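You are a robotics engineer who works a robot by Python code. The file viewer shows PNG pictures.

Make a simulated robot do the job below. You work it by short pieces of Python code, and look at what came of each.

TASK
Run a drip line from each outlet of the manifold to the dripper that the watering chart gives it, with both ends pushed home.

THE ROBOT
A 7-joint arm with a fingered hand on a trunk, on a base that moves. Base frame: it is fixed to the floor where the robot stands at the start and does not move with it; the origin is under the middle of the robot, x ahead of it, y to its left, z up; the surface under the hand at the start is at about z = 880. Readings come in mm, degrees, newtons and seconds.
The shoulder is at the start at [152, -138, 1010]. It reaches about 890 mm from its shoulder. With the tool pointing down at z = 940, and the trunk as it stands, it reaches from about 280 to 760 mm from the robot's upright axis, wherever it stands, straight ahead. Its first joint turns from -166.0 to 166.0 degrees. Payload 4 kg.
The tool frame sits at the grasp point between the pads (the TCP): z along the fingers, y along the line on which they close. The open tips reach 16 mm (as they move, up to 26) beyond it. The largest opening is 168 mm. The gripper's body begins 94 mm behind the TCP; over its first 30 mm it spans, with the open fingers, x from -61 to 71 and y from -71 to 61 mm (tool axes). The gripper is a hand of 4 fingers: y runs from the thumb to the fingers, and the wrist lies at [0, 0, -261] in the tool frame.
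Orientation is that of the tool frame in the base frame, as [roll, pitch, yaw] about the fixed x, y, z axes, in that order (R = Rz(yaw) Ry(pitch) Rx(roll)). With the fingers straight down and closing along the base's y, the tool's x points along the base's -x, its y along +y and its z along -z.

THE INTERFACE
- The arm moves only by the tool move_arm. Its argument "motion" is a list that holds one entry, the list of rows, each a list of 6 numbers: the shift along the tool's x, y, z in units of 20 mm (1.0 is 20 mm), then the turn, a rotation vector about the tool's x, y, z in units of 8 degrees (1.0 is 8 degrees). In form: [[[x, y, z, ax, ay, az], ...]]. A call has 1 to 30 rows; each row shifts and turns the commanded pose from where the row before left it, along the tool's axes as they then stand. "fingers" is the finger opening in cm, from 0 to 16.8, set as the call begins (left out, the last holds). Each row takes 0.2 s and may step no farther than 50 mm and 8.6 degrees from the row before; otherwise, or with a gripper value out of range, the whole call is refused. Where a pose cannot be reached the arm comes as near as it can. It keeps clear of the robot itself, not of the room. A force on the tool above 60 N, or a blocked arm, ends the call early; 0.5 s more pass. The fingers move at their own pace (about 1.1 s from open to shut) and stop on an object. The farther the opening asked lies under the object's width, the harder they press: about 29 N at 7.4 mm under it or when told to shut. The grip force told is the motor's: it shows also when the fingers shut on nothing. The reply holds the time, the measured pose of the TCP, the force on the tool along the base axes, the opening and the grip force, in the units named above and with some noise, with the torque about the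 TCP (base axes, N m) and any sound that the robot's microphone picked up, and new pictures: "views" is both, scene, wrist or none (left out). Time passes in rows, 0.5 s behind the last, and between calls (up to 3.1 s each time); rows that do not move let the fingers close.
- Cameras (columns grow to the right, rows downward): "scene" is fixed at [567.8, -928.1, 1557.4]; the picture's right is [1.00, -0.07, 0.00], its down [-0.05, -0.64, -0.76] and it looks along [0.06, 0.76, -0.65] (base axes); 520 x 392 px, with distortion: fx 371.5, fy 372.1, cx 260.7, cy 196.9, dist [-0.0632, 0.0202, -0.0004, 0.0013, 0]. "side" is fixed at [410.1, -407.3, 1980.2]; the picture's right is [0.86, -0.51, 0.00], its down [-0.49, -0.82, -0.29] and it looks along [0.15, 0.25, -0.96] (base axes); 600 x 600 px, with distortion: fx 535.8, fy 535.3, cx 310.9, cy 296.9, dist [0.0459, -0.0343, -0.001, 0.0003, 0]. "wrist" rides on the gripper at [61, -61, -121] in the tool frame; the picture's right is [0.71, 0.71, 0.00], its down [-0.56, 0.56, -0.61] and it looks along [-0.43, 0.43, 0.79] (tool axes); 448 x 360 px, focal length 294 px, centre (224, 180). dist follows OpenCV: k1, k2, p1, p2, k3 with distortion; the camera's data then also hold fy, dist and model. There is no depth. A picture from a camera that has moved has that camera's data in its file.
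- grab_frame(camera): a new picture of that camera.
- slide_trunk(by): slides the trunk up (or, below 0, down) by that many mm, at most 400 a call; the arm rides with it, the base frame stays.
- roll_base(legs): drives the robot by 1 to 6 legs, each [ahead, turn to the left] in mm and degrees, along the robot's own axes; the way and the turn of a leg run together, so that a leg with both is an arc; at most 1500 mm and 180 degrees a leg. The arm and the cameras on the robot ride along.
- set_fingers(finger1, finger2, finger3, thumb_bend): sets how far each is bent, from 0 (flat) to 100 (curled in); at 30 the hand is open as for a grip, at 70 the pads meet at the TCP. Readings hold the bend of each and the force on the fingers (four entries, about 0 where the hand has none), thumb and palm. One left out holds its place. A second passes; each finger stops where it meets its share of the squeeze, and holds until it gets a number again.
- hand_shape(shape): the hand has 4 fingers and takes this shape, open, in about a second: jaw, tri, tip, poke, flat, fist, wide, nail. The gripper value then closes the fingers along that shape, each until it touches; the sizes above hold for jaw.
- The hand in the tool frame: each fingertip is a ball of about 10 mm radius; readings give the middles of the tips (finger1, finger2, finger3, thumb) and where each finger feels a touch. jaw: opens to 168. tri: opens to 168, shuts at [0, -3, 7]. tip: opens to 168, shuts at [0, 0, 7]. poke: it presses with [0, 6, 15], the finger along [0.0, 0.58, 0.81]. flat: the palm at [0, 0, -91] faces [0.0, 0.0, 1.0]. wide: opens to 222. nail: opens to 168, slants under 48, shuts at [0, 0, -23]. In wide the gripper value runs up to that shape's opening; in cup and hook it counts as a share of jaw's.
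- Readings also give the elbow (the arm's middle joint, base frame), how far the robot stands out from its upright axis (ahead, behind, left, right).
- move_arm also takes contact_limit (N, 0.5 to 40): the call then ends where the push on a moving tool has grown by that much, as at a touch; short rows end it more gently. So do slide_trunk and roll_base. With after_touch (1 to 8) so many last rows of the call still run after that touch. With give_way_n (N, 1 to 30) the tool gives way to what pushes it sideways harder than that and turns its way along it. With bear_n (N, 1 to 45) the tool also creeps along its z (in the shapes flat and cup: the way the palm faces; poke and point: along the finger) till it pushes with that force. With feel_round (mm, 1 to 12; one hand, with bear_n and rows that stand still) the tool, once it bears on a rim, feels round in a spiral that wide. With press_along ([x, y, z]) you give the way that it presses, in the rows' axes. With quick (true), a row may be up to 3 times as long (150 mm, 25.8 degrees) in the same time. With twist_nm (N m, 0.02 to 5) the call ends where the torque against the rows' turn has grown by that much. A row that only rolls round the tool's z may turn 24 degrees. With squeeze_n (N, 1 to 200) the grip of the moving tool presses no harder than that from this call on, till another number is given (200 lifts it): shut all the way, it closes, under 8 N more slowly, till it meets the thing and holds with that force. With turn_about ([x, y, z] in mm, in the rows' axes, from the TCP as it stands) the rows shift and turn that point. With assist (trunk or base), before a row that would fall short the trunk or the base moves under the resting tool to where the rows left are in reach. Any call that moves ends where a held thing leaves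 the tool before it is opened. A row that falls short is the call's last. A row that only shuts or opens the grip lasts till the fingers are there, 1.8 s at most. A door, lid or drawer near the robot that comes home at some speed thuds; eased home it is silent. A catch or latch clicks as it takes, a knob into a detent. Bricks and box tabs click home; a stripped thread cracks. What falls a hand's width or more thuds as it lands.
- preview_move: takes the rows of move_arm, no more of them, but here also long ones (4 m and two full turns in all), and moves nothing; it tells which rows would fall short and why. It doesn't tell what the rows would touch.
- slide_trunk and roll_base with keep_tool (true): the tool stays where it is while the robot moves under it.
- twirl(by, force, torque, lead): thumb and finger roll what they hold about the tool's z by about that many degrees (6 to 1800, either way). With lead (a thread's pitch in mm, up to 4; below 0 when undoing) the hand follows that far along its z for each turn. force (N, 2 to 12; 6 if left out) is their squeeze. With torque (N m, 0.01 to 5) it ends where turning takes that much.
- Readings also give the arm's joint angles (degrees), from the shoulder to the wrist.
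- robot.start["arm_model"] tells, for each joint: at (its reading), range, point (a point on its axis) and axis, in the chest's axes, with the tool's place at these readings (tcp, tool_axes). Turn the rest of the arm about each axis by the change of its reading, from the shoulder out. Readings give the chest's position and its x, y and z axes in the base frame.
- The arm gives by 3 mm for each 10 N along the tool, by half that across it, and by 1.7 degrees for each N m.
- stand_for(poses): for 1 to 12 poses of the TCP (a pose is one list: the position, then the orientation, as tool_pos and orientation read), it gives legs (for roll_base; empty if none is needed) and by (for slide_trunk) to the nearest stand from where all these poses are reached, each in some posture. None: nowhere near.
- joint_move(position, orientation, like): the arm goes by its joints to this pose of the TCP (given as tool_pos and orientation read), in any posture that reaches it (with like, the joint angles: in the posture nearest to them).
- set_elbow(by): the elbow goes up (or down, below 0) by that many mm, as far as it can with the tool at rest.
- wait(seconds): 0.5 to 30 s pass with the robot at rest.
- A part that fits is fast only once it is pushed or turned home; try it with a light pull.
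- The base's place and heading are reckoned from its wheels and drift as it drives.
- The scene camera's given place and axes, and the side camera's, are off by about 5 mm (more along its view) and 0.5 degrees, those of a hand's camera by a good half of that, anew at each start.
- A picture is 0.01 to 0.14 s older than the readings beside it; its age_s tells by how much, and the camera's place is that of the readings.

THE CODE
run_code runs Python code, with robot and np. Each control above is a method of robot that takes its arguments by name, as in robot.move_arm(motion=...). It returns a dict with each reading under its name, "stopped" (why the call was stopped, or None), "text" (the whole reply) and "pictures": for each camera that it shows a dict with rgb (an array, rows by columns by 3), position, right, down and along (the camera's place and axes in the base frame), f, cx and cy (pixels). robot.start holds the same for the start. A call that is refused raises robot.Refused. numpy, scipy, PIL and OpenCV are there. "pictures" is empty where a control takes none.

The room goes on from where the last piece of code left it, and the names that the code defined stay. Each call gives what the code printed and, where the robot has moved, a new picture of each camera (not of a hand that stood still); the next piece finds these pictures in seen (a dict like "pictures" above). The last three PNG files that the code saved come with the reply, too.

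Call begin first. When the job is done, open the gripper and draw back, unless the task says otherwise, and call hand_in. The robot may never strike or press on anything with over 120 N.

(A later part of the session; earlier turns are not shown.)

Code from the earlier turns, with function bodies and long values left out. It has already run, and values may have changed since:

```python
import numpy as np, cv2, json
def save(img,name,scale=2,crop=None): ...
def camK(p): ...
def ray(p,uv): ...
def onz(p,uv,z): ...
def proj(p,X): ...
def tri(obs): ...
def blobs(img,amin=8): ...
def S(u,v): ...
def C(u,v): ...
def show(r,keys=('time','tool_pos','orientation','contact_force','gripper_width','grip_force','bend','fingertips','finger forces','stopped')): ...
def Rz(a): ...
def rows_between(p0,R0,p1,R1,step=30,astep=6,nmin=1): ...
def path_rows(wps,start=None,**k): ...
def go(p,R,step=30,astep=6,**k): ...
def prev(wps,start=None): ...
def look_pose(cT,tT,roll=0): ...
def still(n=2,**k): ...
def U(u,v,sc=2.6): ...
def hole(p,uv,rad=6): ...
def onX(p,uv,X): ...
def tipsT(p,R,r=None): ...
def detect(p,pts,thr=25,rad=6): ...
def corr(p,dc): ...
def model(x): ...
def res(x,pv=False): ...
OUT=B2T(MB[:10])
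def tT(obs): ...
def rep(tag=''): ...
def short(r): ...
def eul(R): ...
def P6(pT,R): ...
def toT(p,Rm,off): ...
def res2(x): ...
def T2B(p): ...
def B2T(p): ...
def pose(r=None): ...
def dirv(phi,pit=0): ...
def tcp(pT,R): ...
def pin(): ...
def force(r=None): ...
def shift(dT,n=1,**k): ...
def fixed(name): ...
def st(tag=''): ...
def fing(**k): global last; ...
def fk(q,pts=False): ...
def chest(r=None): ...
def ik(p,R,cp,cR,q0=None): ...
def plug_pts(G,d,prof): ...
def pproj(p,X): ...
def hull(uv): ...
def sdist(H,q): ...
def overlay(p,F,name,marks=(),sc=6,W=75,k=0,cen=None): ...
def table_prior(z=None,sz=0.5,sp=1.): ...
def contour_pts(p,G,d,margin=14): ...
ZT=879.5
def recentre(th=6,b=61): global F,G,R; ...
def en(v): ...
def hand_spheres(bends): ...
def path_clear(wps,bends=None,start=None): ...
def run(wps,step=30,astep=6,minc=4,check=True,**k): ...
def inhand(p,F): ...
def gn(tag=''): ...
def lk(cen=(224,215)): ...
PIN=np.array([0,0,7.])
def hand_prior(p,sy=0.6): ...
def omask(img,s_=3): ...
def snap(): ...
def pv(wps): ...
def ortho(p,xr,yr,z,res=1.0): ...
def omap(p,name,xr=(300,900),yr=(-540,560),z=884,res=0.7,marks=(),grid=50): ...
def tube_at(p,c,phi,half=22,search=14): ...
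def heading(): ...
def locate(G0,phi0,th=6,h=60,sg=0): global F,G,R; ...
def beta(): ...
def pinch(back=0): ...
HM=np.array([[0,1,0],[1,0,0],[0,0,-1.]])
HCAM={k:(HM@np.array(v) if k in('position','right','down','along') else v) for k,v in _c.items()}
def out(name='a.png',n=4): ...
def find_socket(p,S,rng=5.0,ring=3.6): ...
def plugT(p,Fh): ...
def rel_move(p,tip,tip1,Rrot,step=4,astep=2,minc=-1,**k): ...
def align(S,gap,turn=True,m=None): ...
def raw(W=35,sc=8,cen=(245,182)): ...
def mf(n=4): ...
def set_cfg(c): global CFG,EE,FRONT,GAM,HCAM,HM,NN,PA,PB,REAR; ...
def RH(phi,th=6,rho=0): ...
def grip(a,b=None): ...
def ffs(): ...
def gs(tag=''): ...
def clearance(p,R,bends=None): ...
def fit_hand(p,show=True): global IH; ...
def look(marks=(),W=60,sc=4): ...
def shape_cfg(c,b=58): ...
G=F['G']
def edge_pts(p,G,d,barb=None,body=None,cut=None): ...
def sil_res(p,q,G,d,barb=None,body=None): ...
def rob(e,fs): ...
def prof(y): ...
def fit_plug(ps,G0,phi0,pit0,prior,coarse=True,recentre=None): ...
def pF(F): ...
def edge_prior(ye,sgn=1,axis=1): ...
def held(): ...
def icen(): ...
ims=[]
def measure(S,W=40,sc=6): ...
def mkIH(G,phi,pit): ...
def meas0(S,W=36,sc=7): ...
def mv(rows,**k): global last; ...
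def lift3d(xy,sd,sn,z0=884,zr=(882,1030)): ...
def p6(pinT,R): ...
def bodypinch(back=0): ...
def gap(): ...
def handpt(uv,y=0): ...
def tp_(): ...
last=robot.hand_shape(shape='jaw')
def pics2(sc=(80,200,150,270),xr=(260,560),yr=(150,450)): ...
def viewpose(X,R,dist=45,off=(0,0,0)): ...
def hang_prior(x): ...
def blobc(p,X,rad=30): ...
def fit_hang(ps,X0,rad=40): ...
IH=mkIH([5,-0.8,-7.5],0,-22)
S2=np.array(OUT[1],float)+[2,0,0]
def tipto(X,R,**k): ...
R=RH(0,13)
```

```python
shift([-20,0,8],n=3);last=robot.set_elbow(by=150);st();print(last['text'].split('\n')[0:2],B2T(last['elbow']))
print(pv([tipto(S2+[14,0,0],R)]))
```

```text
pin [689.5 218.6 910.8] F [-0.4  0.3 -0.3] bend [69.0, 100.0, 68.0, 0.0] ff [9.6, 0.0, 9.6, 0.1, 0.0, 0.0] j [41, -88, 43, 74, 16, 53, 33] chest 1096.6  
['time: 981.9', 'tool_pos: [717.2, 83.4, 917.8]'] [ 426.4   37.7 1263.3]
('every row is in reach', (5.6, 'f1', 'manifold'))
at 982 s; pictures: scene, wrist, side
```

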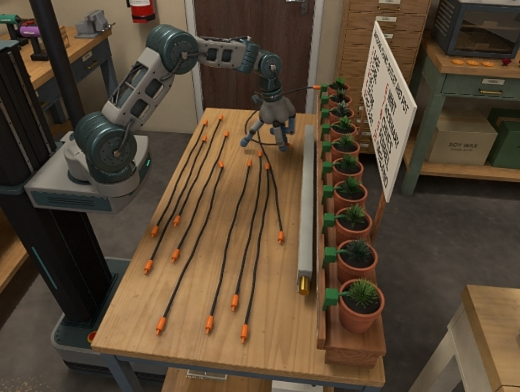

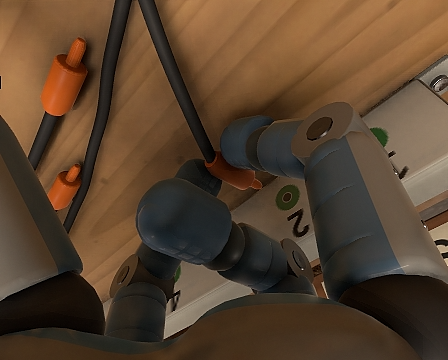

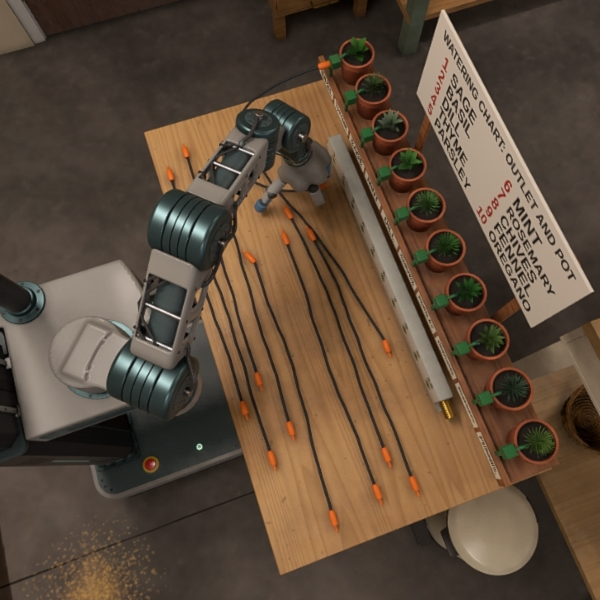

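```python
def mshift(S,gap,n=2,show=True,bias=(0,0,0)):
    "measure n times, shift so that the tip is gap before the socket"
    es=[];k=len(ims)
    for i in range(n):
        p=snap();tip,d=plugT(p,IH);Sm,sc_=find_socket(p,S)
        if sc_>=16: es.append(tip-Sm)
    q=dict(HCAM);q['rgb']=p['rgb'];tp,Rr=p['tool']
    if show: ims.append(overlay(q,IH,None,marks=[HM@Rr.T@(Sm-tp)],sc=6,cen=np.round(pproj(q,IH['tip']-IH['d']*4)),W=32))
    if not es: raise RuntimeError('socket not seen, score %.0f'%sc_)
    e=np.mean(es,0);print('   tip-socket',e,'yaw %.1f pit %.1f'%(np.degrees(np.arctan2(d[1],d[0])),np.degrees(np.arcsin(d[2]))),'S-model',Sm-S,'score %.0f'%sc_)
    if gap is not None: shift(np.array([-gap,0,0])+bias-e,n=max(1,int(np.linalg.norm(e+[gap,0,0])/4)))
    return e
def tipcam(W=32,sc=6):
    return raw(W,sc,np.round(pproj(HCAM,IH['tip']-IH['d']*4)))
ims.clear();p,Fh=look(W=32)
run([tipto(S2+[-12,-1,-1],R)],step=8,minc=1)
mshift(S2,5);mshift(S2,3)
f0=mf(3);a=pin();shift([8,0,0],n=16,contact_limit=1.5);print('moved',pin()-a,'F',mf(3)-f0);tipcam();out(n=4)
```

```text
hand: tip [ 32.7  -0.7 -12.4] yaw 0.3 pit -16.5 above tips 2.6 rms 0.33 n 64
   tip-socket [-11.9  -1.2  -0.3] yaw 0.1 pit -3.3 S-model [ 0.  -0.1 -0.7] score 31
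   tip-socket [-5.6  1.1  0.9] yaw 0.0 pit -3.3 S-model [ 0.  -1.6 -1. ] score 24
moved [7.3 0.  1.4] F [0.  0.1 0.1]
at 991 s; pictures: scene, wrist, side, a.png
```

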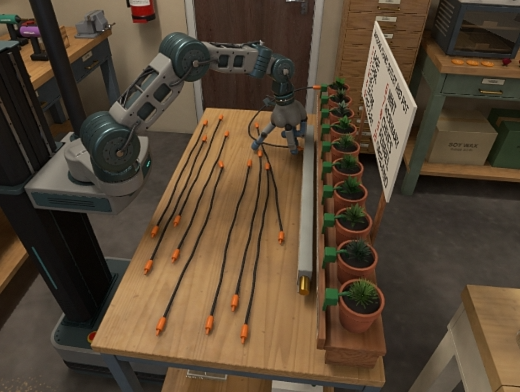

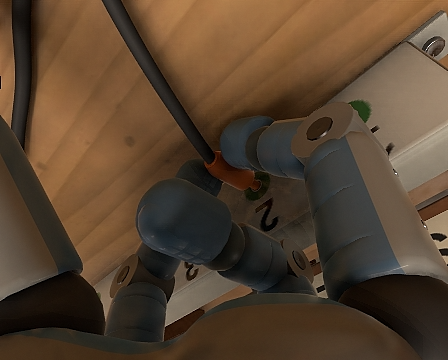

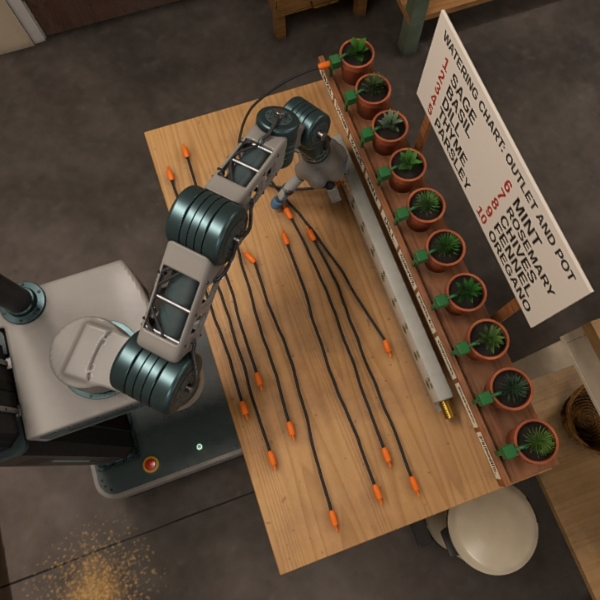

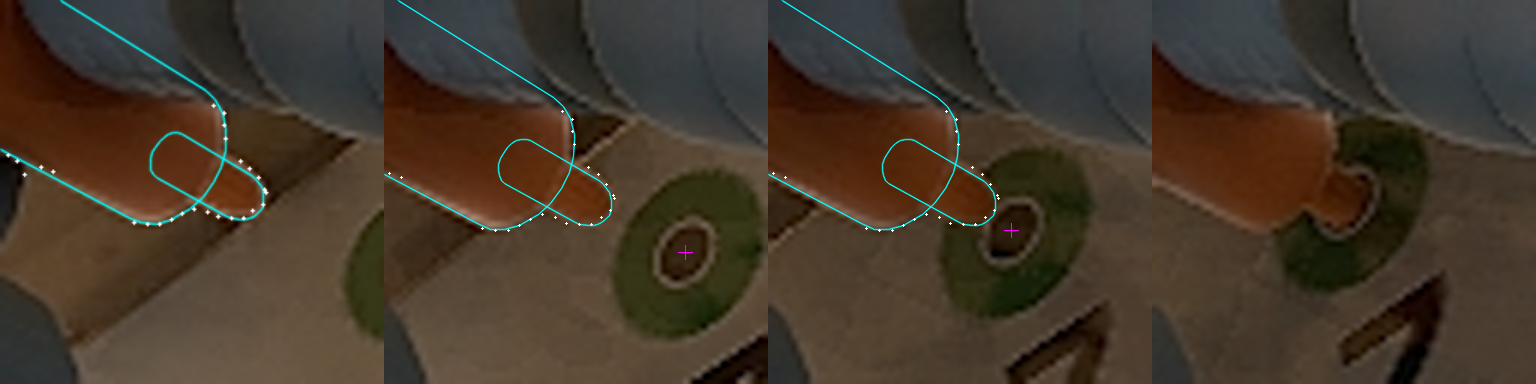

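```python
def apin(n=3):
    ps_=[];fs=[]
    for i in range(n): still(2);ps_.append(pin());fs.append(force())
    return np.mean(ps_,0),np.mean(fs,0)
def push(nmax,fmax,step=1.5,every=2,lat=0.6):
    global PL
    for i in range(nmax):
        P_,f=PL;e=P_-A0;c=np.clip(-lat*e[1:]*(np.abs(e[1:])>0.4),-1,1)
        shift([step,c[0],c[1]],n=2);PL=apin(2);P_,f=PL
        print(i,'moved',(P_-A0).round(1),'F',(f-f0).round(1),'ff',ffs(),gap()[0])
        if i%every==every-1: tipcam(36,5)
        if f0[0]-f[0]>fmax: break
ims.clear();PL=apin();A0=PL[0].copy();push(8,7.5);tipcam(36,5);out(n=5)
```

```text
0 moved [0.4 0.1 0. ] F [-2.  -0.2  0.3] ff [8.7, 9.3] 25.9
1 moved [ 1.8 -1.8 -0.1] F [-3.4 -0.3 -0.2] ff [8.9, 9.3] 25.9
2 moved [ 2.   0.2 -0.8] F [-4.3 -0.5 -0.1] ff [8.8, 9.8] 25.9
3 moved [ 3.7  0.1 -1.6] F [-4.2 -0.7 -0.4] ff [8.8, 9.9] 25.9
4 moved [ 3.7 -0.  -1. ] F [-5.  -0.6 -0.5] ff [8.7, 9.8] 25.9
5 moved [ 5.2  0.1 -0.7] F [-7.9 -0.8 -0.9] ff [8.7, 10.1] 25.9
at 1004 s; pictures: scene, wrist, side, a.png
```

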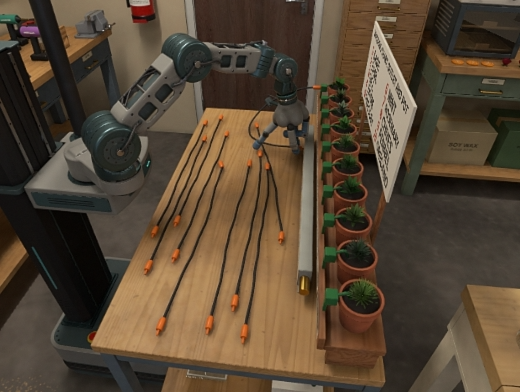

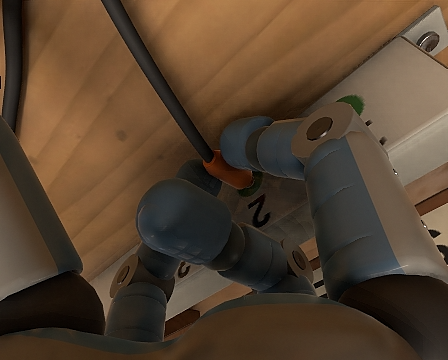

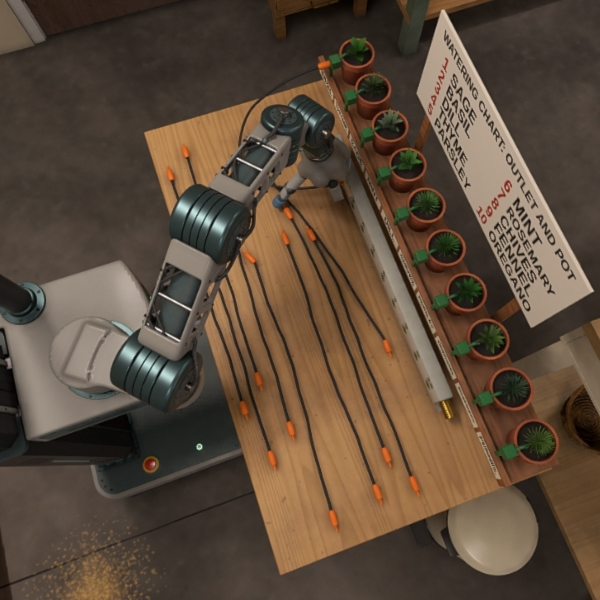

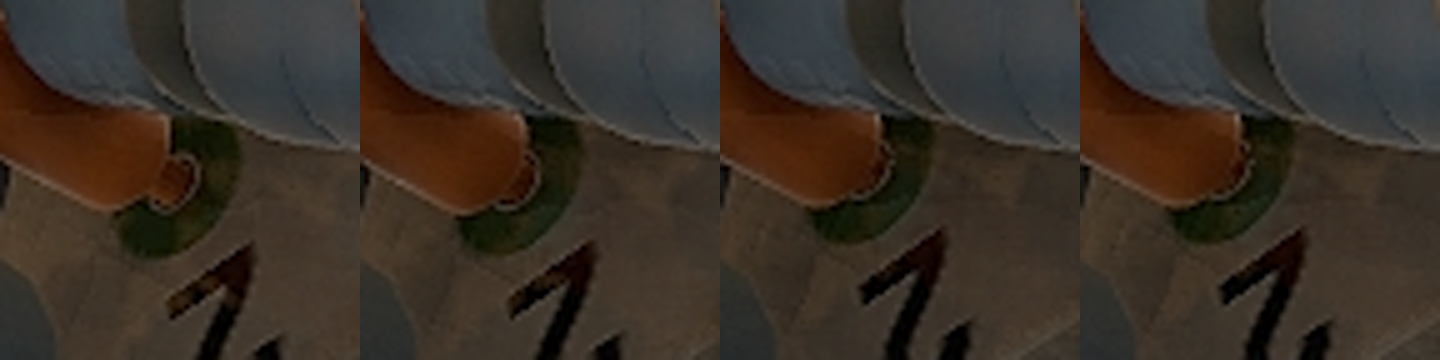

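```python
ims.clear();push(5,17,every=1);out(n=5)
```

```text
0 moved [8.  0.  0.7] F [-5.6 -0.8 -0.4] ff [8.5, 10.1] 25.9
1 moved [ 7.9 -1.  -0.1] F [-8.  -0.5  0.3] ff [9.2, 9.9] 25.9
2 moved [ 8.3 -0.7 -0.2] F [-8.6 -0.9 -0.1] ff [8.6, 10.5] 25.9
3 moved [13.1  0.7 -0.4] F [-4.9 -0.5  0.3] ff [8.7, 10.1] 25.9
4 moved [12.2  1.2  1.6] F [-6.5 -1.  -0.1] ff [8.7, 10.2] 25.9
at 1013 s; pictures: scene, wrist, side, a.png
```

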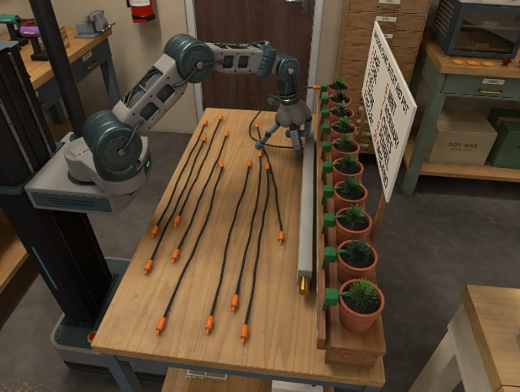

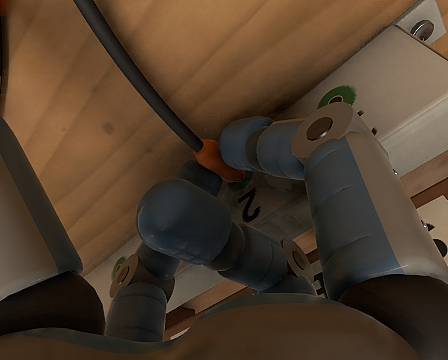

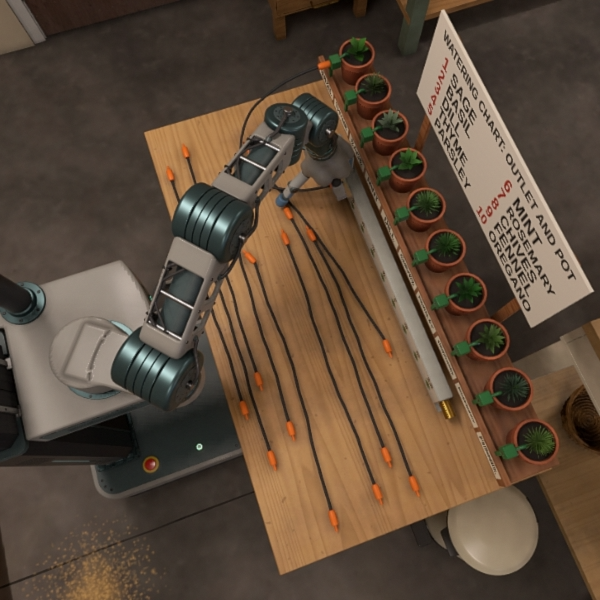

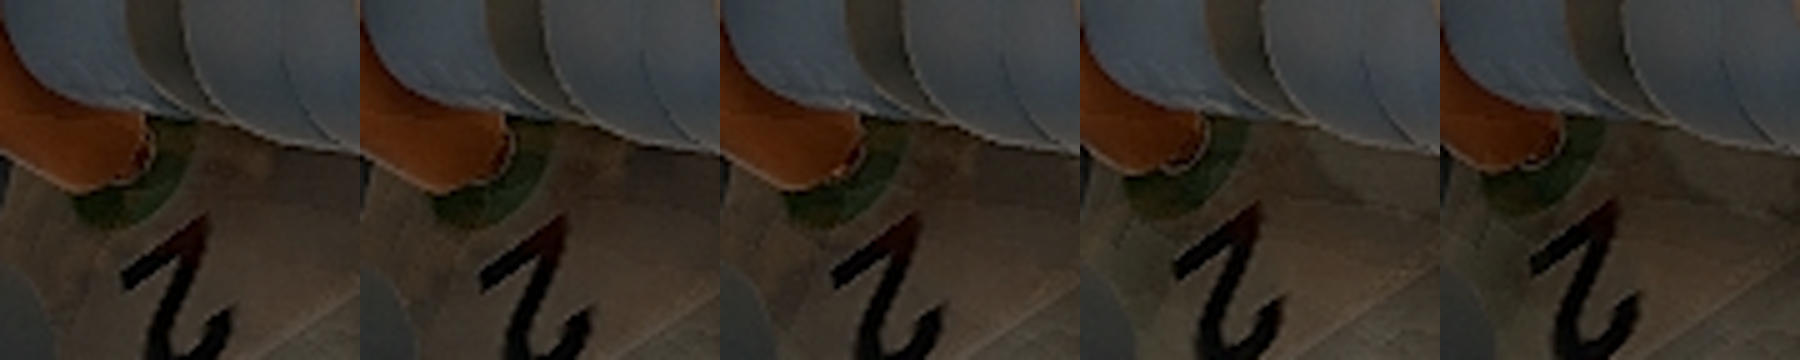

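```python
ims.clear();shift([-3,0,0],n=2);print(mf(3)-f0);grip(64);st();a=pin()
run([(a+[-13,0,0.5],RH(0,7))],step=4,astep=2,minc=1);st()
p=snap()
def sock_prior(S):
    def pri_sock(x):
        d=dirv(x[3],x[4]);g=x[:3]+d*(S[0]-x[0])/d[0]
        return [x[3]/2,x[4]/2,(g[1]-S[1])/1.0,(g[2]-S[2])/1.0]
    return pri_sock
Ss=S2+[0,-1.2,-0.9]
F=fit_plug(p,Ss+[-18,0,0],0,0,sock_prior(Ss),recentre=False);pF(F);ims.append(overlay(p,F,None,sc=7,W=50));raw(50,7,pproj(p,F['G']+F['d']*8));out(n=2)
tp,Rr=p['tool'];mid=tp+Rr@(p['tips'][PA]+p['tips'][PB])/2;print('mid',mid,'G-mid',F['G']-mid)
```

```text
[-3.2 -0.1  0.6]
 pin [738.8 221.1 904.3] F [-1.  -0.2  0. ] bend [64.0, 100.0, 64.0, 0.0] ff [0.1, 0.0, 0.0, 0.0, 0.0, 0.0] j [36, -77, 48, 64, 15, 56, 28] chest 1094.1  
 pin [725.9 218.5 905.9] F [ 0.5 -0.5  0.7] bend [64.0, 100.0, 64.0, 0.0] ff [0.1, 0.0, 0.0, 0.2, 0.1, 0.0] j [33, -73, 49, 62, 11, 64, 31] chest 1094.1  
G [736.5 219.  904.8] phi -1.5 pit 0.7 rms 0.28 n 98
mid [725.5 219.2 904.9] G-mid [11.  -0.3 -0.1]
at 1018 s; pictures: scene, wrist, side, a.png
```

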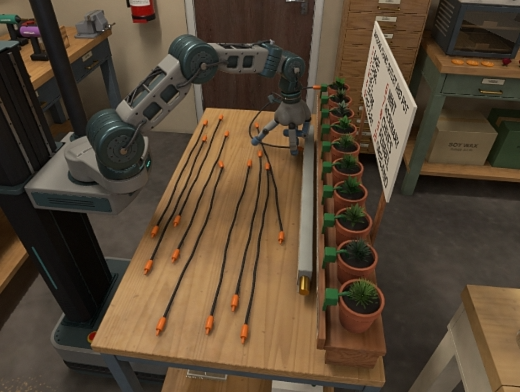

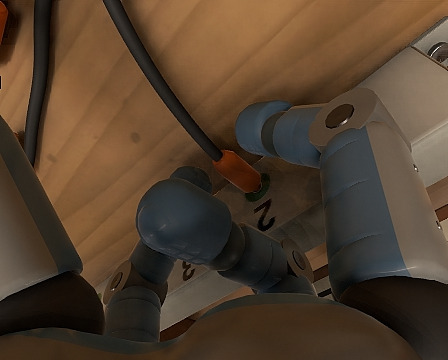

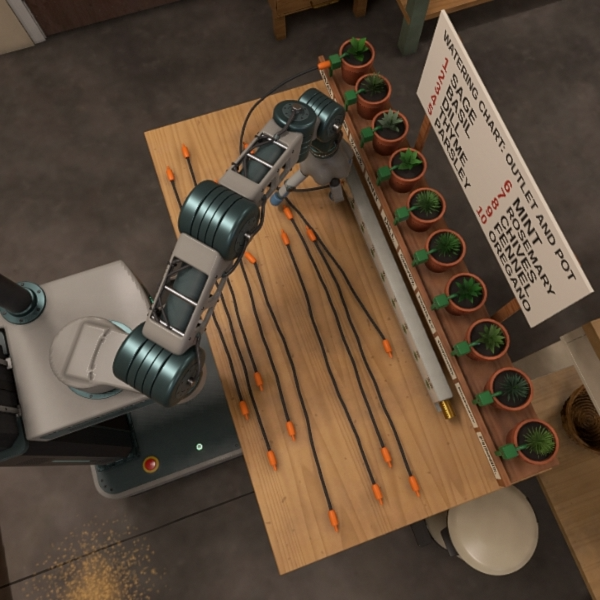

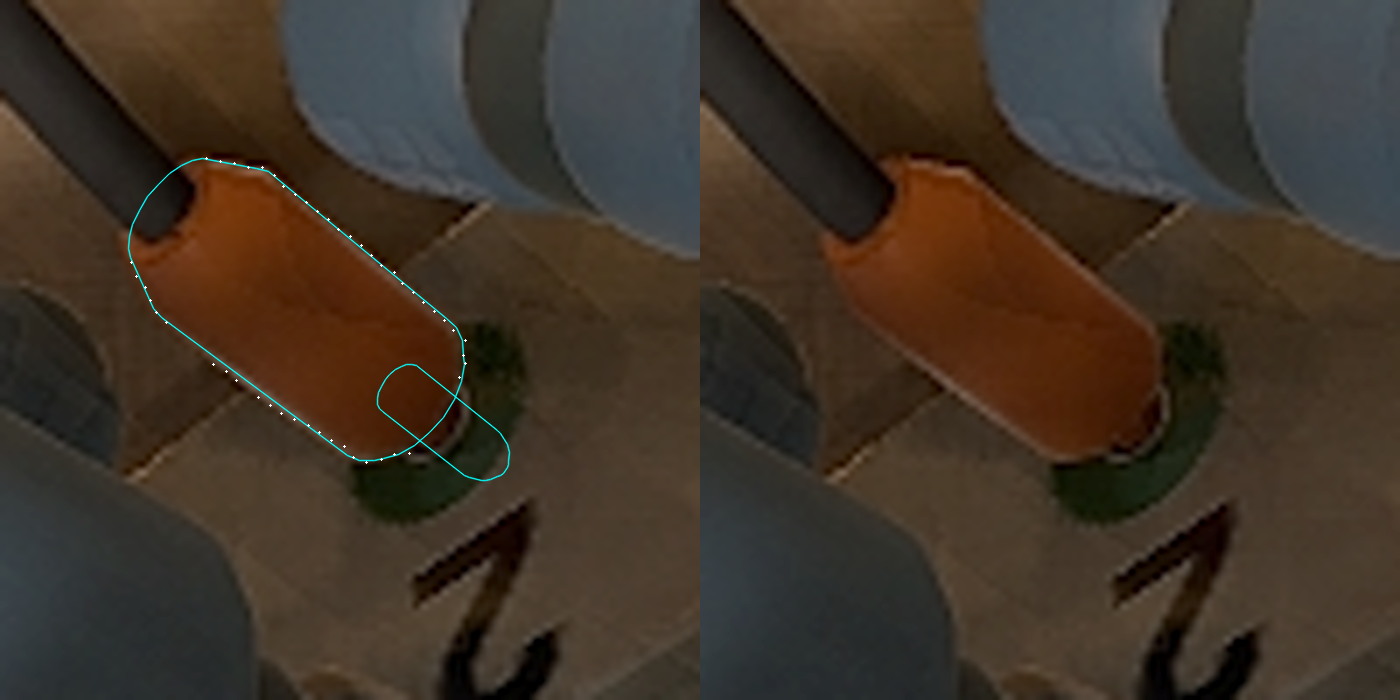

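```python
ims.clear()
shift(F['G']-mid+[-18.5,0.3,0]);grip(67);grip(69);grip(73);gs('T');raw(40,5,(250,185))
f0=mf(3);PL=apin();A0=PL[0].copy()
def push(nmax,fmax,step=1.5,every=2,lat=0.6,cen=(255,186)):
    global PL
    for i in range(nmax):
        P_,f=PL;e=P_-A0;c=np.clip(-lat*e[1:]*(np.abs(e[1:])>0.4),-1,1)
        shift([step,c[0],c[1]],n=2);PL=apin(2);P_,f=PL
        print(i,'moved',(P_-A0).round(1),'F',(f-f0).round(1),'ff',ffs(),gap()[0])
        if i%every==every-1: raw(40,5,cen)
        if f0[0]-f[0]>fmax: break
push(10,16,step=2);raw(40,5,(255,186));out(n=5)
```

```text
T pin [717.4 219.9 904.8] F [-0.3 -0.5 -0.3] b [69.0, 69.0] ff [0.1, 0.8] tips [11.1 -5.6] [-10.3  -5.4] gap 21.4 touch [[4.5, -5.5, -8.6]] 
0 moved [ 0.6  0.6 -0.2] F [-3.8  0.2  0.4] ff [0.4, 1.6] 21.4
1 moved [ 1.  -0.7 -0.5] F [-7.1  0.7  0.5] ff [0.9, 2.0] 21.4
2 moved [ 2.4 -0.2 -0.3] F [-10.5   0.5   0.1] ff [1.5, 2.7] 21.4
3 moved [2.9 0.7 0.2] F [-13.2   0.    0.2] ff [1.8, 3.6] 21.4
   >> heard: snap
4 moved [6.7 0.6 0.5] F [-9.7  0.2  0.2] ff [1.5, 2.8] 22.9
5 moved [ 6.5 -0.3 -0.3] F [-14.   -0.5   0.4] ff [1.9, 4.0] 21.3
6 moved [ 6.7 -0.5 -0.4] F [-16.4  -0.4   0.4] ff [2.6, 4.7] 22.2
at 1037 s; pictures: scene, wrist, side, a.png
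```

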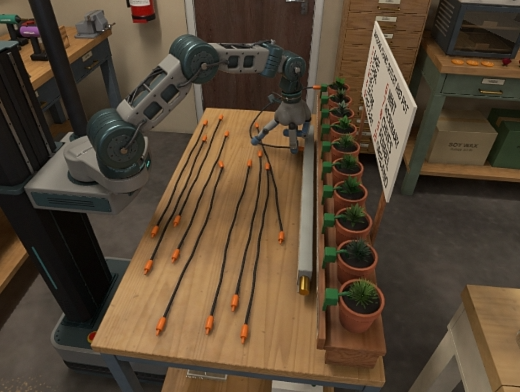

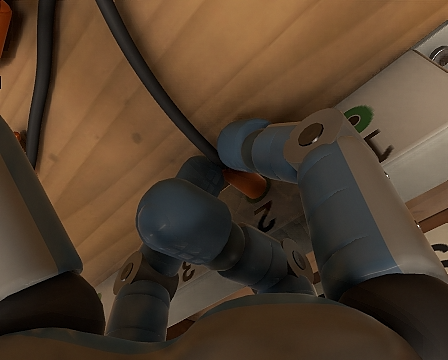

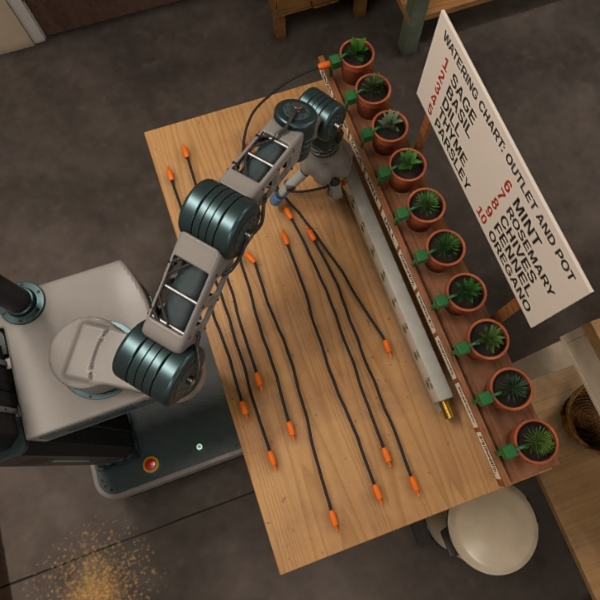

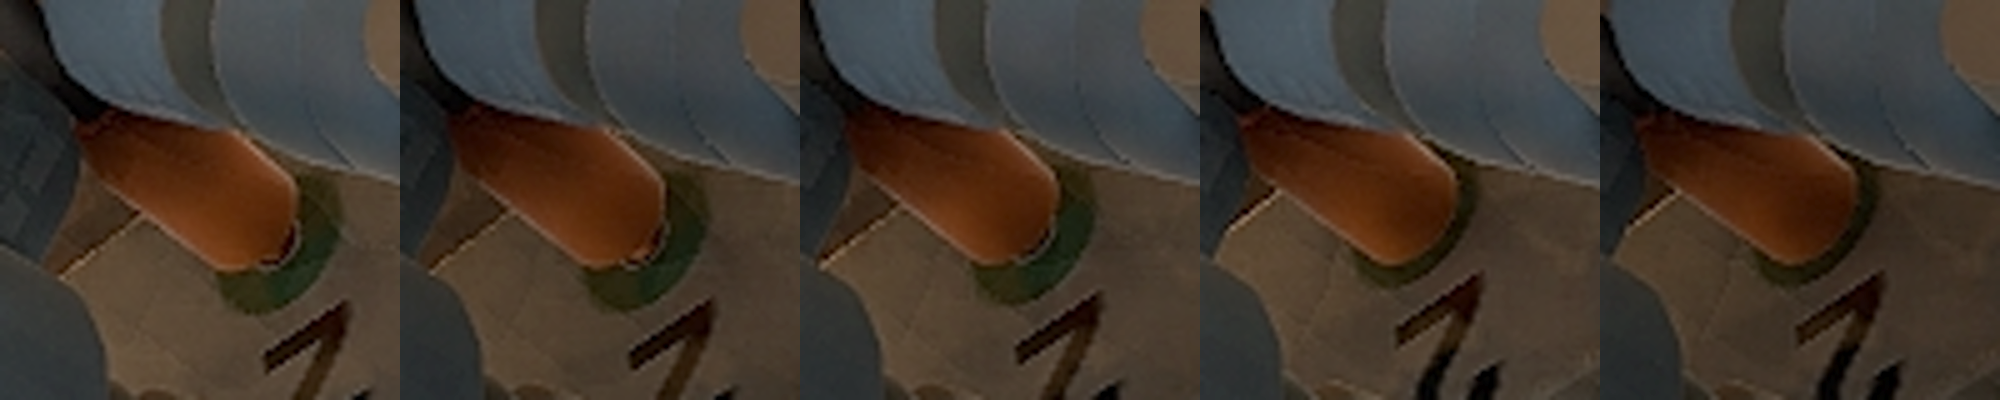

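```python
ims.clear()
def unload():
    for i in range(8):
        f=mf(2)-f0
        if f[0]>-1.5: break
        shift([max(-4,f[0]*0.55),0,0],n=2)
    print('unloaded',f)
unload();grip(62);raw(50,5,(250,185));shift([-12,0,25],n=4,contact_limit=3);raw(50,5,(250,165));out(n=2)
run([(np.array([660,180,1080.]),RH(0,4)),(np.array([560,-150,1090.]),RH(0,4)),(np.array([450,-380,1090.]),RH(-30,4))]);st()
sd=fixed('side');sn=fixed('scene');omap(sd,'b.png')
```

```text
STOPPED: stopped in row 2: the held thing left the tool; the commanded pose is now the measured one
unloaded [ 0.3 -0.   0.1]
 pin [ 447.9 -376.9 1088.3] F [-0.2  0.2 -1.6] bend [62.0, 100.0, 62.0, 0.0] ff [0.1, 0.0, 0.0, 0.1, 0.0, 0.1] j [94, -58, 5, 92, -3, 80, -3] chest 1094.2
at 1052 s; pictures: scene, wrist, side, a.png, b.png
```

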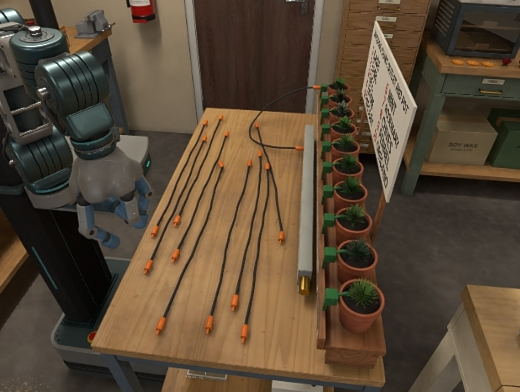

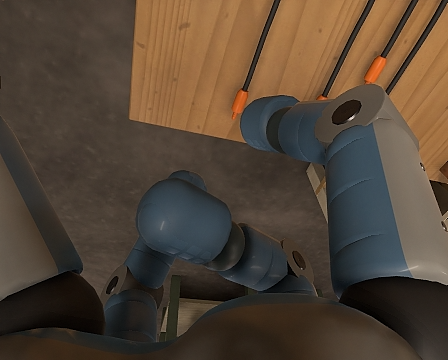

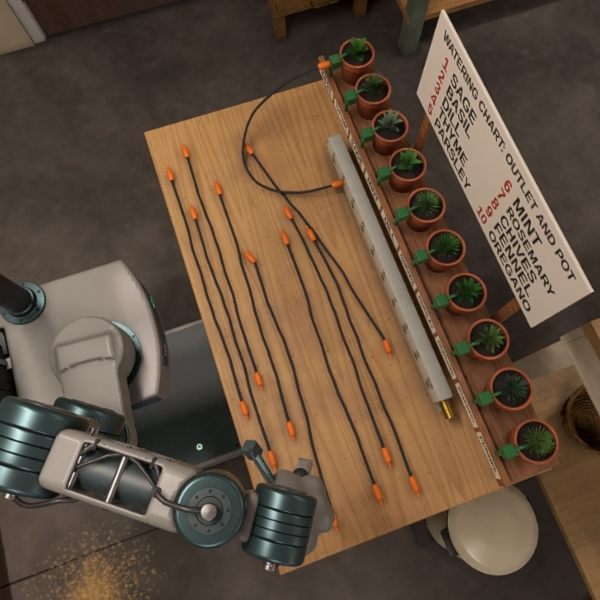

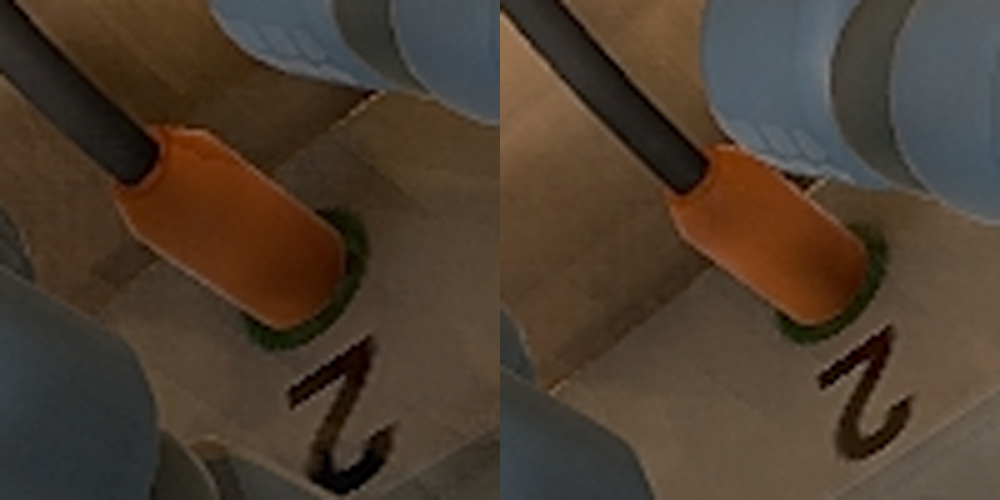

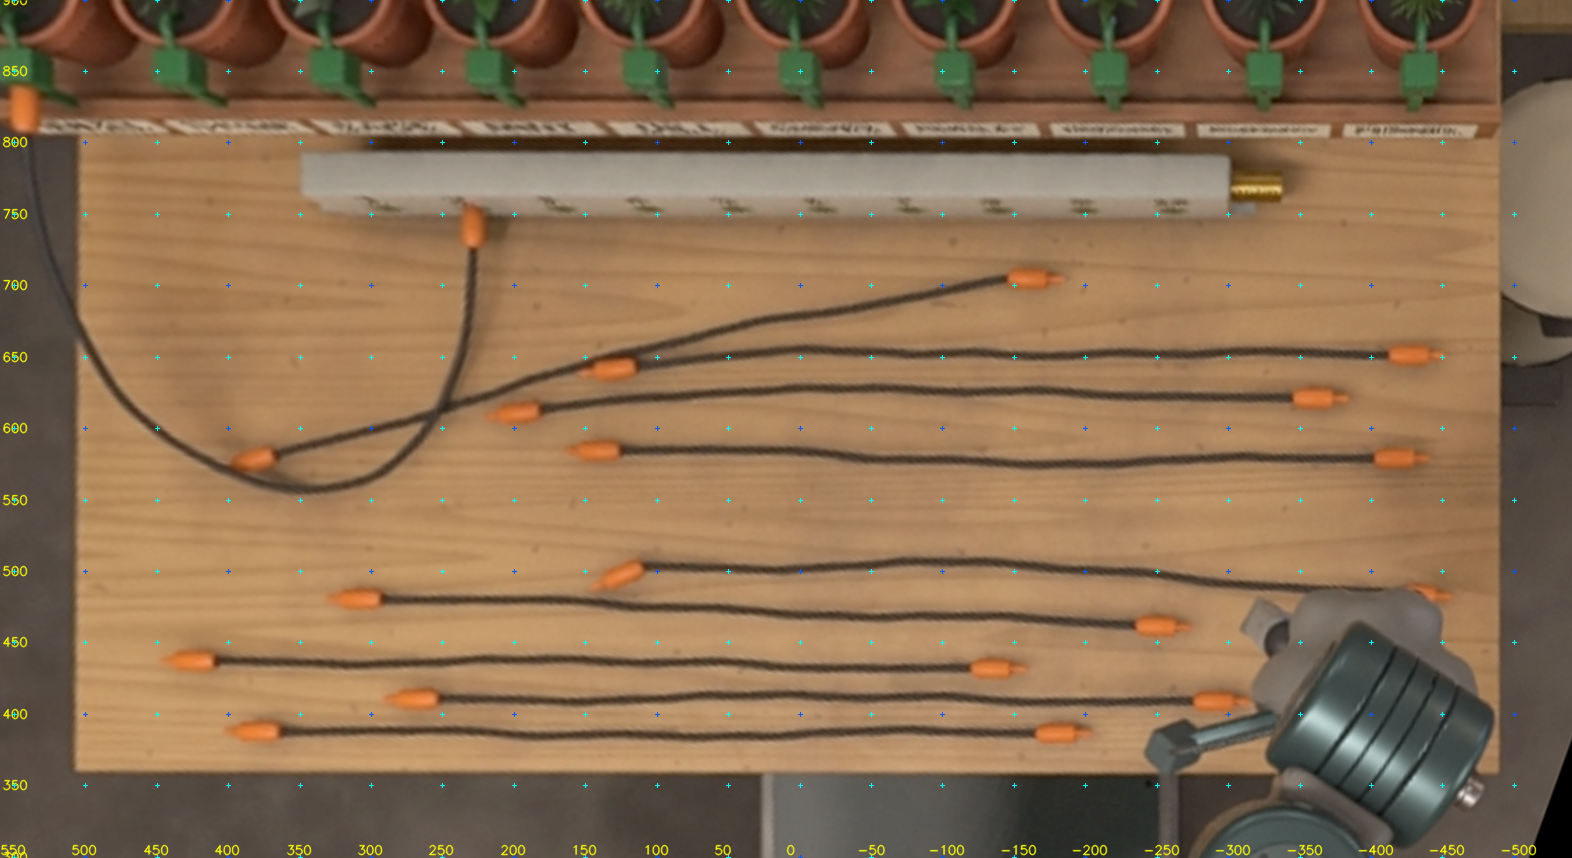

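```python
ims.clear()
run([(np.array([560,-400,1020.]),RH(-80,2))],astep=8)
locate((583,-414),-90,th=0,h=55);grip(66);st()
def offs():
    t=np.array(last['fingertips'])@HM.T;tc=last.get('touch') or [None]*4
    o=[]
    for k in (PA,PB):
        if tc[k]: v=HM@np.array(tc[k])-t[k];o.append(round(float(np.degrees(np.arctan2(v[2],abs(v[1]))))))
    return o
g=G-dirv(F['phi'])*3
run([(np.r_[g[:2],897],R)],step=8,check=False);shift([0,0,-9],n=9,contact_limit=1.5);gs('down')
shift([0,0,-0.3],squeeze_n=200);grip(67);gs('67');grip(68);gs('68');print(offs());raw(45,5,(235,175))
shift([0,0,10],n=3);gs('up');print(offs());raw(45,5,(235,175));still(15);gs('3s');print(offs());raw(45,5,(235,175));out(n=4)
```

```text
G [ 585.8 -410.9  885.8] phi -90.9 pit -0.1 rms 0.32 n 59
G [ 588.  -416.6  886.3] phi -90.4 pit -1.1 rms 0.16 n 99
 pin [ 585.2 -411.5  909.9] F [-0.  -0.1  0.1] bend [66.0, 100.0, 66.0, 0.0] ff [0.0, 0.1, 0.0, 0.0, 0.0, 0.0] j [79, -47, 38, 79, 0, 63, 59] chest 1093.4  
down pin [ 589.2 -412.8  890.4] F [1.  0.1 0. ] b [66.0, 66.0] ff [0.2, 0.0] tips [18.  -7.3] [-18.2  -5.6] gap 36.2 touch None 
67 pin [ 589.2 -412.8  890.4] F [0.  0.  0.4] b [67.0, 67.0] ff [0.1, 1.1] tips [15.9 -7. ] [-17.2  -7.5] gap 33.1 touch [[3.0, -16.6, -17.6]] 
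68 pin [ 589.4 -412.7  890.7] F [-0.1 -0.   0.9] b [68.0, 67.0] ff [3.2, 2.3] tips [12.  -6.6] [-14.9  -6.9] gap 26.9 touch [[0.8, 5.4, -10.9], [-0.3, -7.9, -9.6]] 
[-33, -21]
STOPPED: stopped in row 3: the held thing left the tool; the commanded pose is now the measured one
up pin [ 589.4 -412.5  898.8] F [-0.5 -0.8  0. ] b [68.0, 68.0] ff [0.1, 0.1] tips [14.2 -7.3] [-13.1  -7.5] gap 27.3 touch None 
[]
3s pin [ 589.4 -412.5  898.7] F [-0.1  0.1 -0. ] b [68.0, 68.0] ff [0.0, 0.0] tips [14.2 -7.3] [-13.1  -7.5] gap 27.3 touch None 
[]
at 1069 s; pictures: scene, wrist, side, a.png
```

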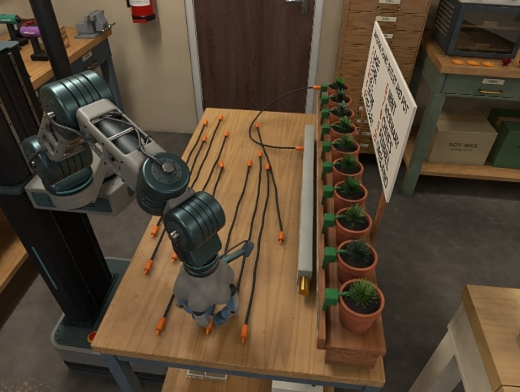

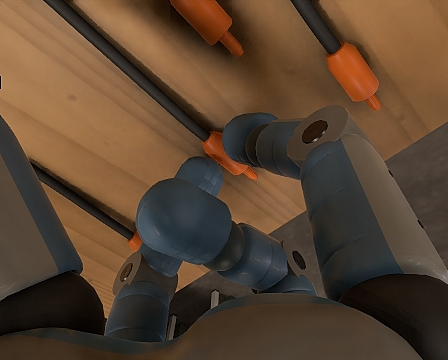

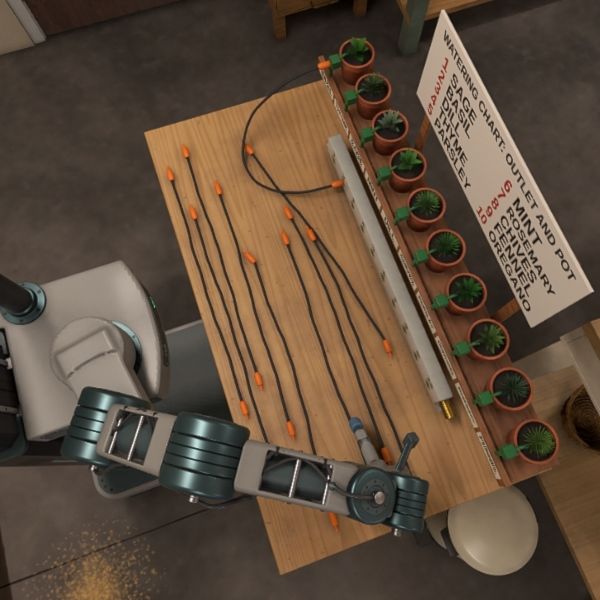

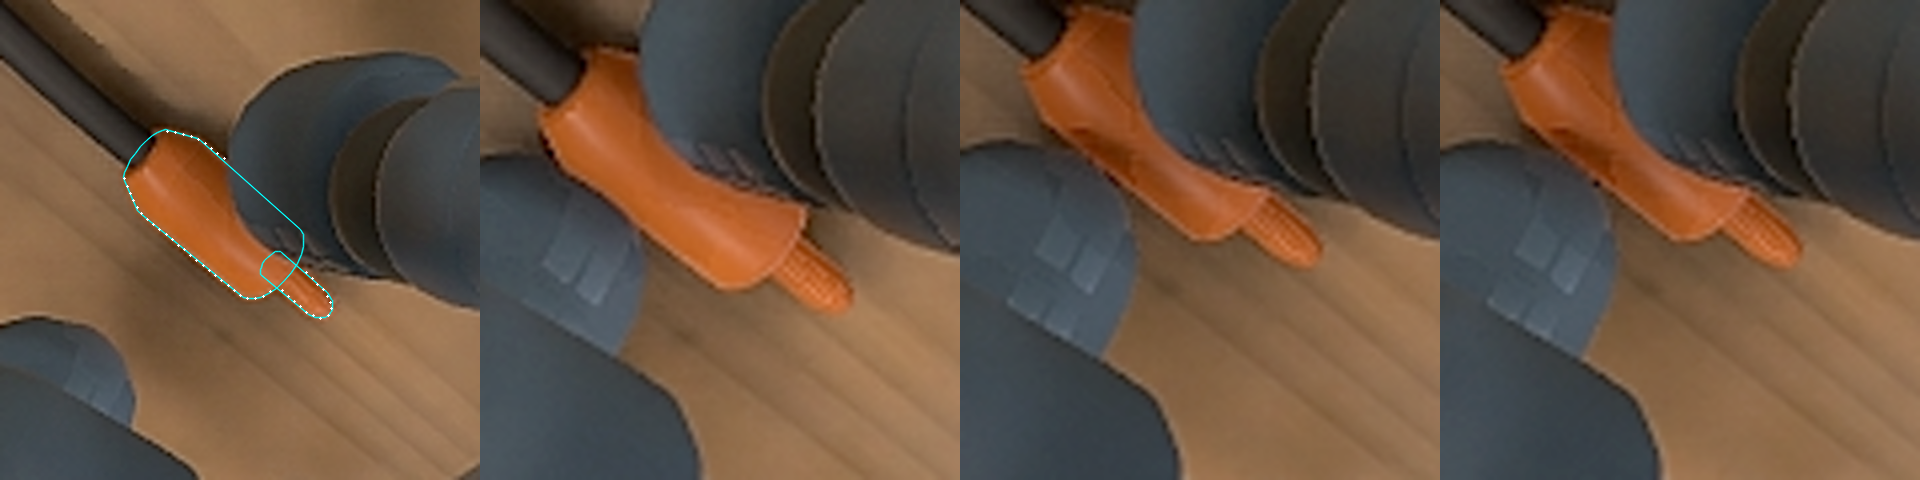

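```python
def edge_at(p,c,axis,sgn,half=25,rng=14):
    "table edge coordinate along axis near point c; sgn: outward direction"
    w=np.arange(-rng,rng+.01,0.25);s_=np.arange(-half,half+1,2.);P=np.zeros((len(s_),len(w),3));P[...,2]=ZT
    P[...,axis]=c[axis]+sgn*w[None];P[...,1-axis]=c[1-axis]+s_[:,None]
    uv=pproj(p,P).astype(np.float32);im=cv2.remap(p['rgb'].astype(np.float32),uv[...,0],uv[...,1],cv2.INTER_LINEAR,borderValue=(0,0,255))
    r,g,b=im[...,0],im[...,1],im[...,2];wood=(r-b)/(r+b+10);res=[]
    for k in range(len(s_)):
        if (b[k]>r[k]*1.02).any() or (g[k]<0.5*r[k]).any(): continue
        hi,lo=np.median(wood[k,:16]),np.median(wood[k,-16:])
        if hi-lo<0.1: continue
        t=np.clip((wood[k]-lo)/(hi-lo),0,1);j=np.where(t>0.5)[0].max();res.append(w[j]+.12)
    if len(res)<3: return None
    return c[axis]+sgn*float(np.median(res)),len(res),float(np.std(res))
ims.clear();grip(64);R=RH(-90,0)
run([(np.array([588,-440,925.]),R)],step=12);p=snap()
F=fit_plug(p,[588,-416,886],-90,0,table_prior(sz=1,sp=2));pF(F);print(edge_at(p,[540,-489],1,-1),edge_at(p,[580,-489],1,-1))
omap(p,'b.png',xr=(500,660),yr=(-540,-380),z=ZT,res=0.25,grid=10)
```

```text
G [ 586.2 -417.6  885.4] phi -90.1 pit -0.8 rms 0.18 n 143
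(-494.62, 12, 0.11785113019775792) (-494.37, 15, 0.1178511301977579)
at 1071 s; pictures: scene, wrist, side, b.png
```

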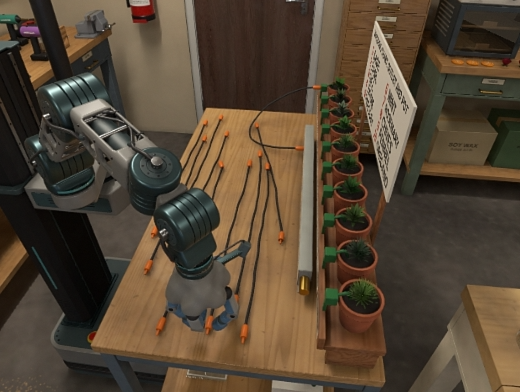

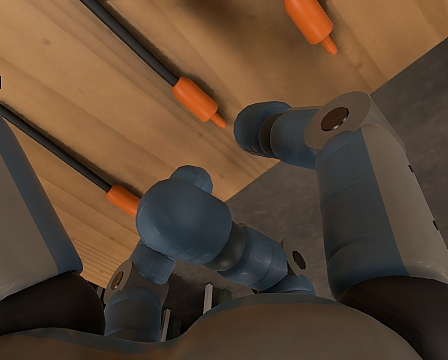

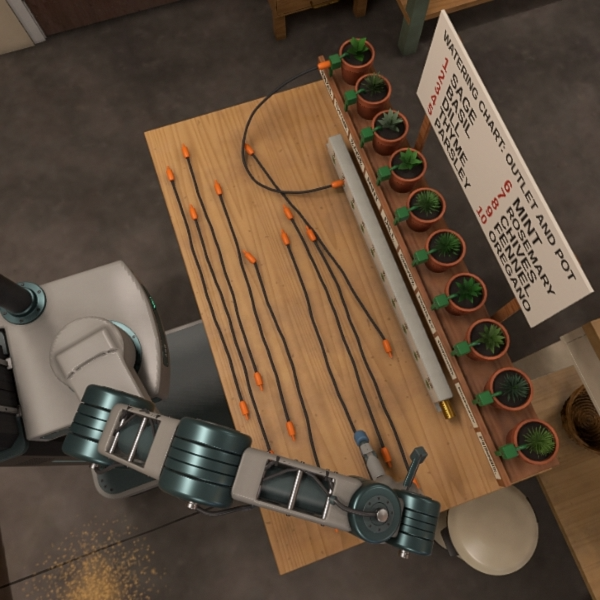

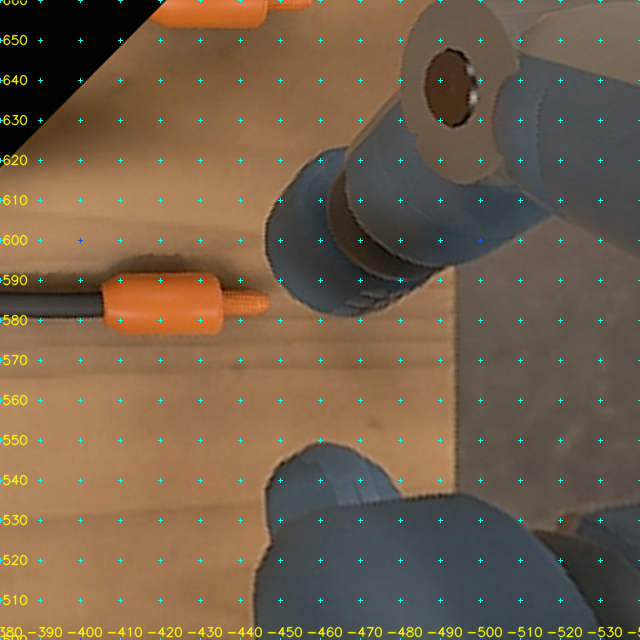

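```python
ims.clear();G=F['G'];YE=-494.4
def presspinch(G,R,back=0):
    g=G-dirv(F['phi'])*back;grip(66)
    run([(np.r_[g[:2],903],R)],step=10,check=False);run([(np.r_[g[:2],896],R)],step=8,check=False);shift([0,0,-8],n=8,contact_limit=1.5)
    if pin()[2]>893.8: gs('down');raise RuntimeError('landed high')
    shift([0,0,0.4],squeeze_n=16)
    grip(67);grip(69);still(2,bear_n=1.5);gs('held')
presspinch(G,R,back=1)
shift([0,-40,0],n=8);gs('mid');raw(45,5,(235,175))
shift([0,(YE+3)-G[1]+40,0],n=8);gs('edge');raw(45,5,(235,175))
grip(65);shift([0,0,10],n=2)
p=snap();F=fit_plug(p,[G[0],YE+3,886],-90,0,table_prior(sz=1,sp=3));pF(F);e=edge_at(p,[G[0]-8,YE],1,-1,half=40);print(e);ims.append(overlay(p,F,None,sc=5,W=45));out(n=3)
```

```text
held pin [ 587.  -416.1  891.6] F [ 0.3 -0.2  2. ] b [68.0, 68.0] ff [4.3, 3.3] tips [12.6 -7.6] [-14.2  -7.3] gap 26.8 touch [[-0.1, 6.0, -11.2], [-0.1, -7.8, -10.4]] 
mid pin [ 586.2 -455.9  890.8] F [0.2 1.9 2.1] b [68.0, 68.0] ff [4.5, 4.7] tips [12.6 -7.6] [-14.2  -7.3] gap 26.8 touch [[-0.5, 5.7, -10.9], [-0.3, -6.7, -10.8]] 
edge pin [ 587.6 -490.1  893. ] F [-0.5  1.8  3.5] b [68.0, 68.0] ff [4.5, 4.7] tips [12.6 -7.6] [-13.   -6.8] gap 25.6 touch [[0.2, 5.8, -10.9], [-0.1, -6.7, -10.0]] 
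G [ 585.4 -488.4  886.1] phi -90.8 pit -0.8 rms 0.16 n 118
(-491.77, 4, 0.10825317547305482)
at 1086 s; pictures: scene, wrist, side, a.png
```

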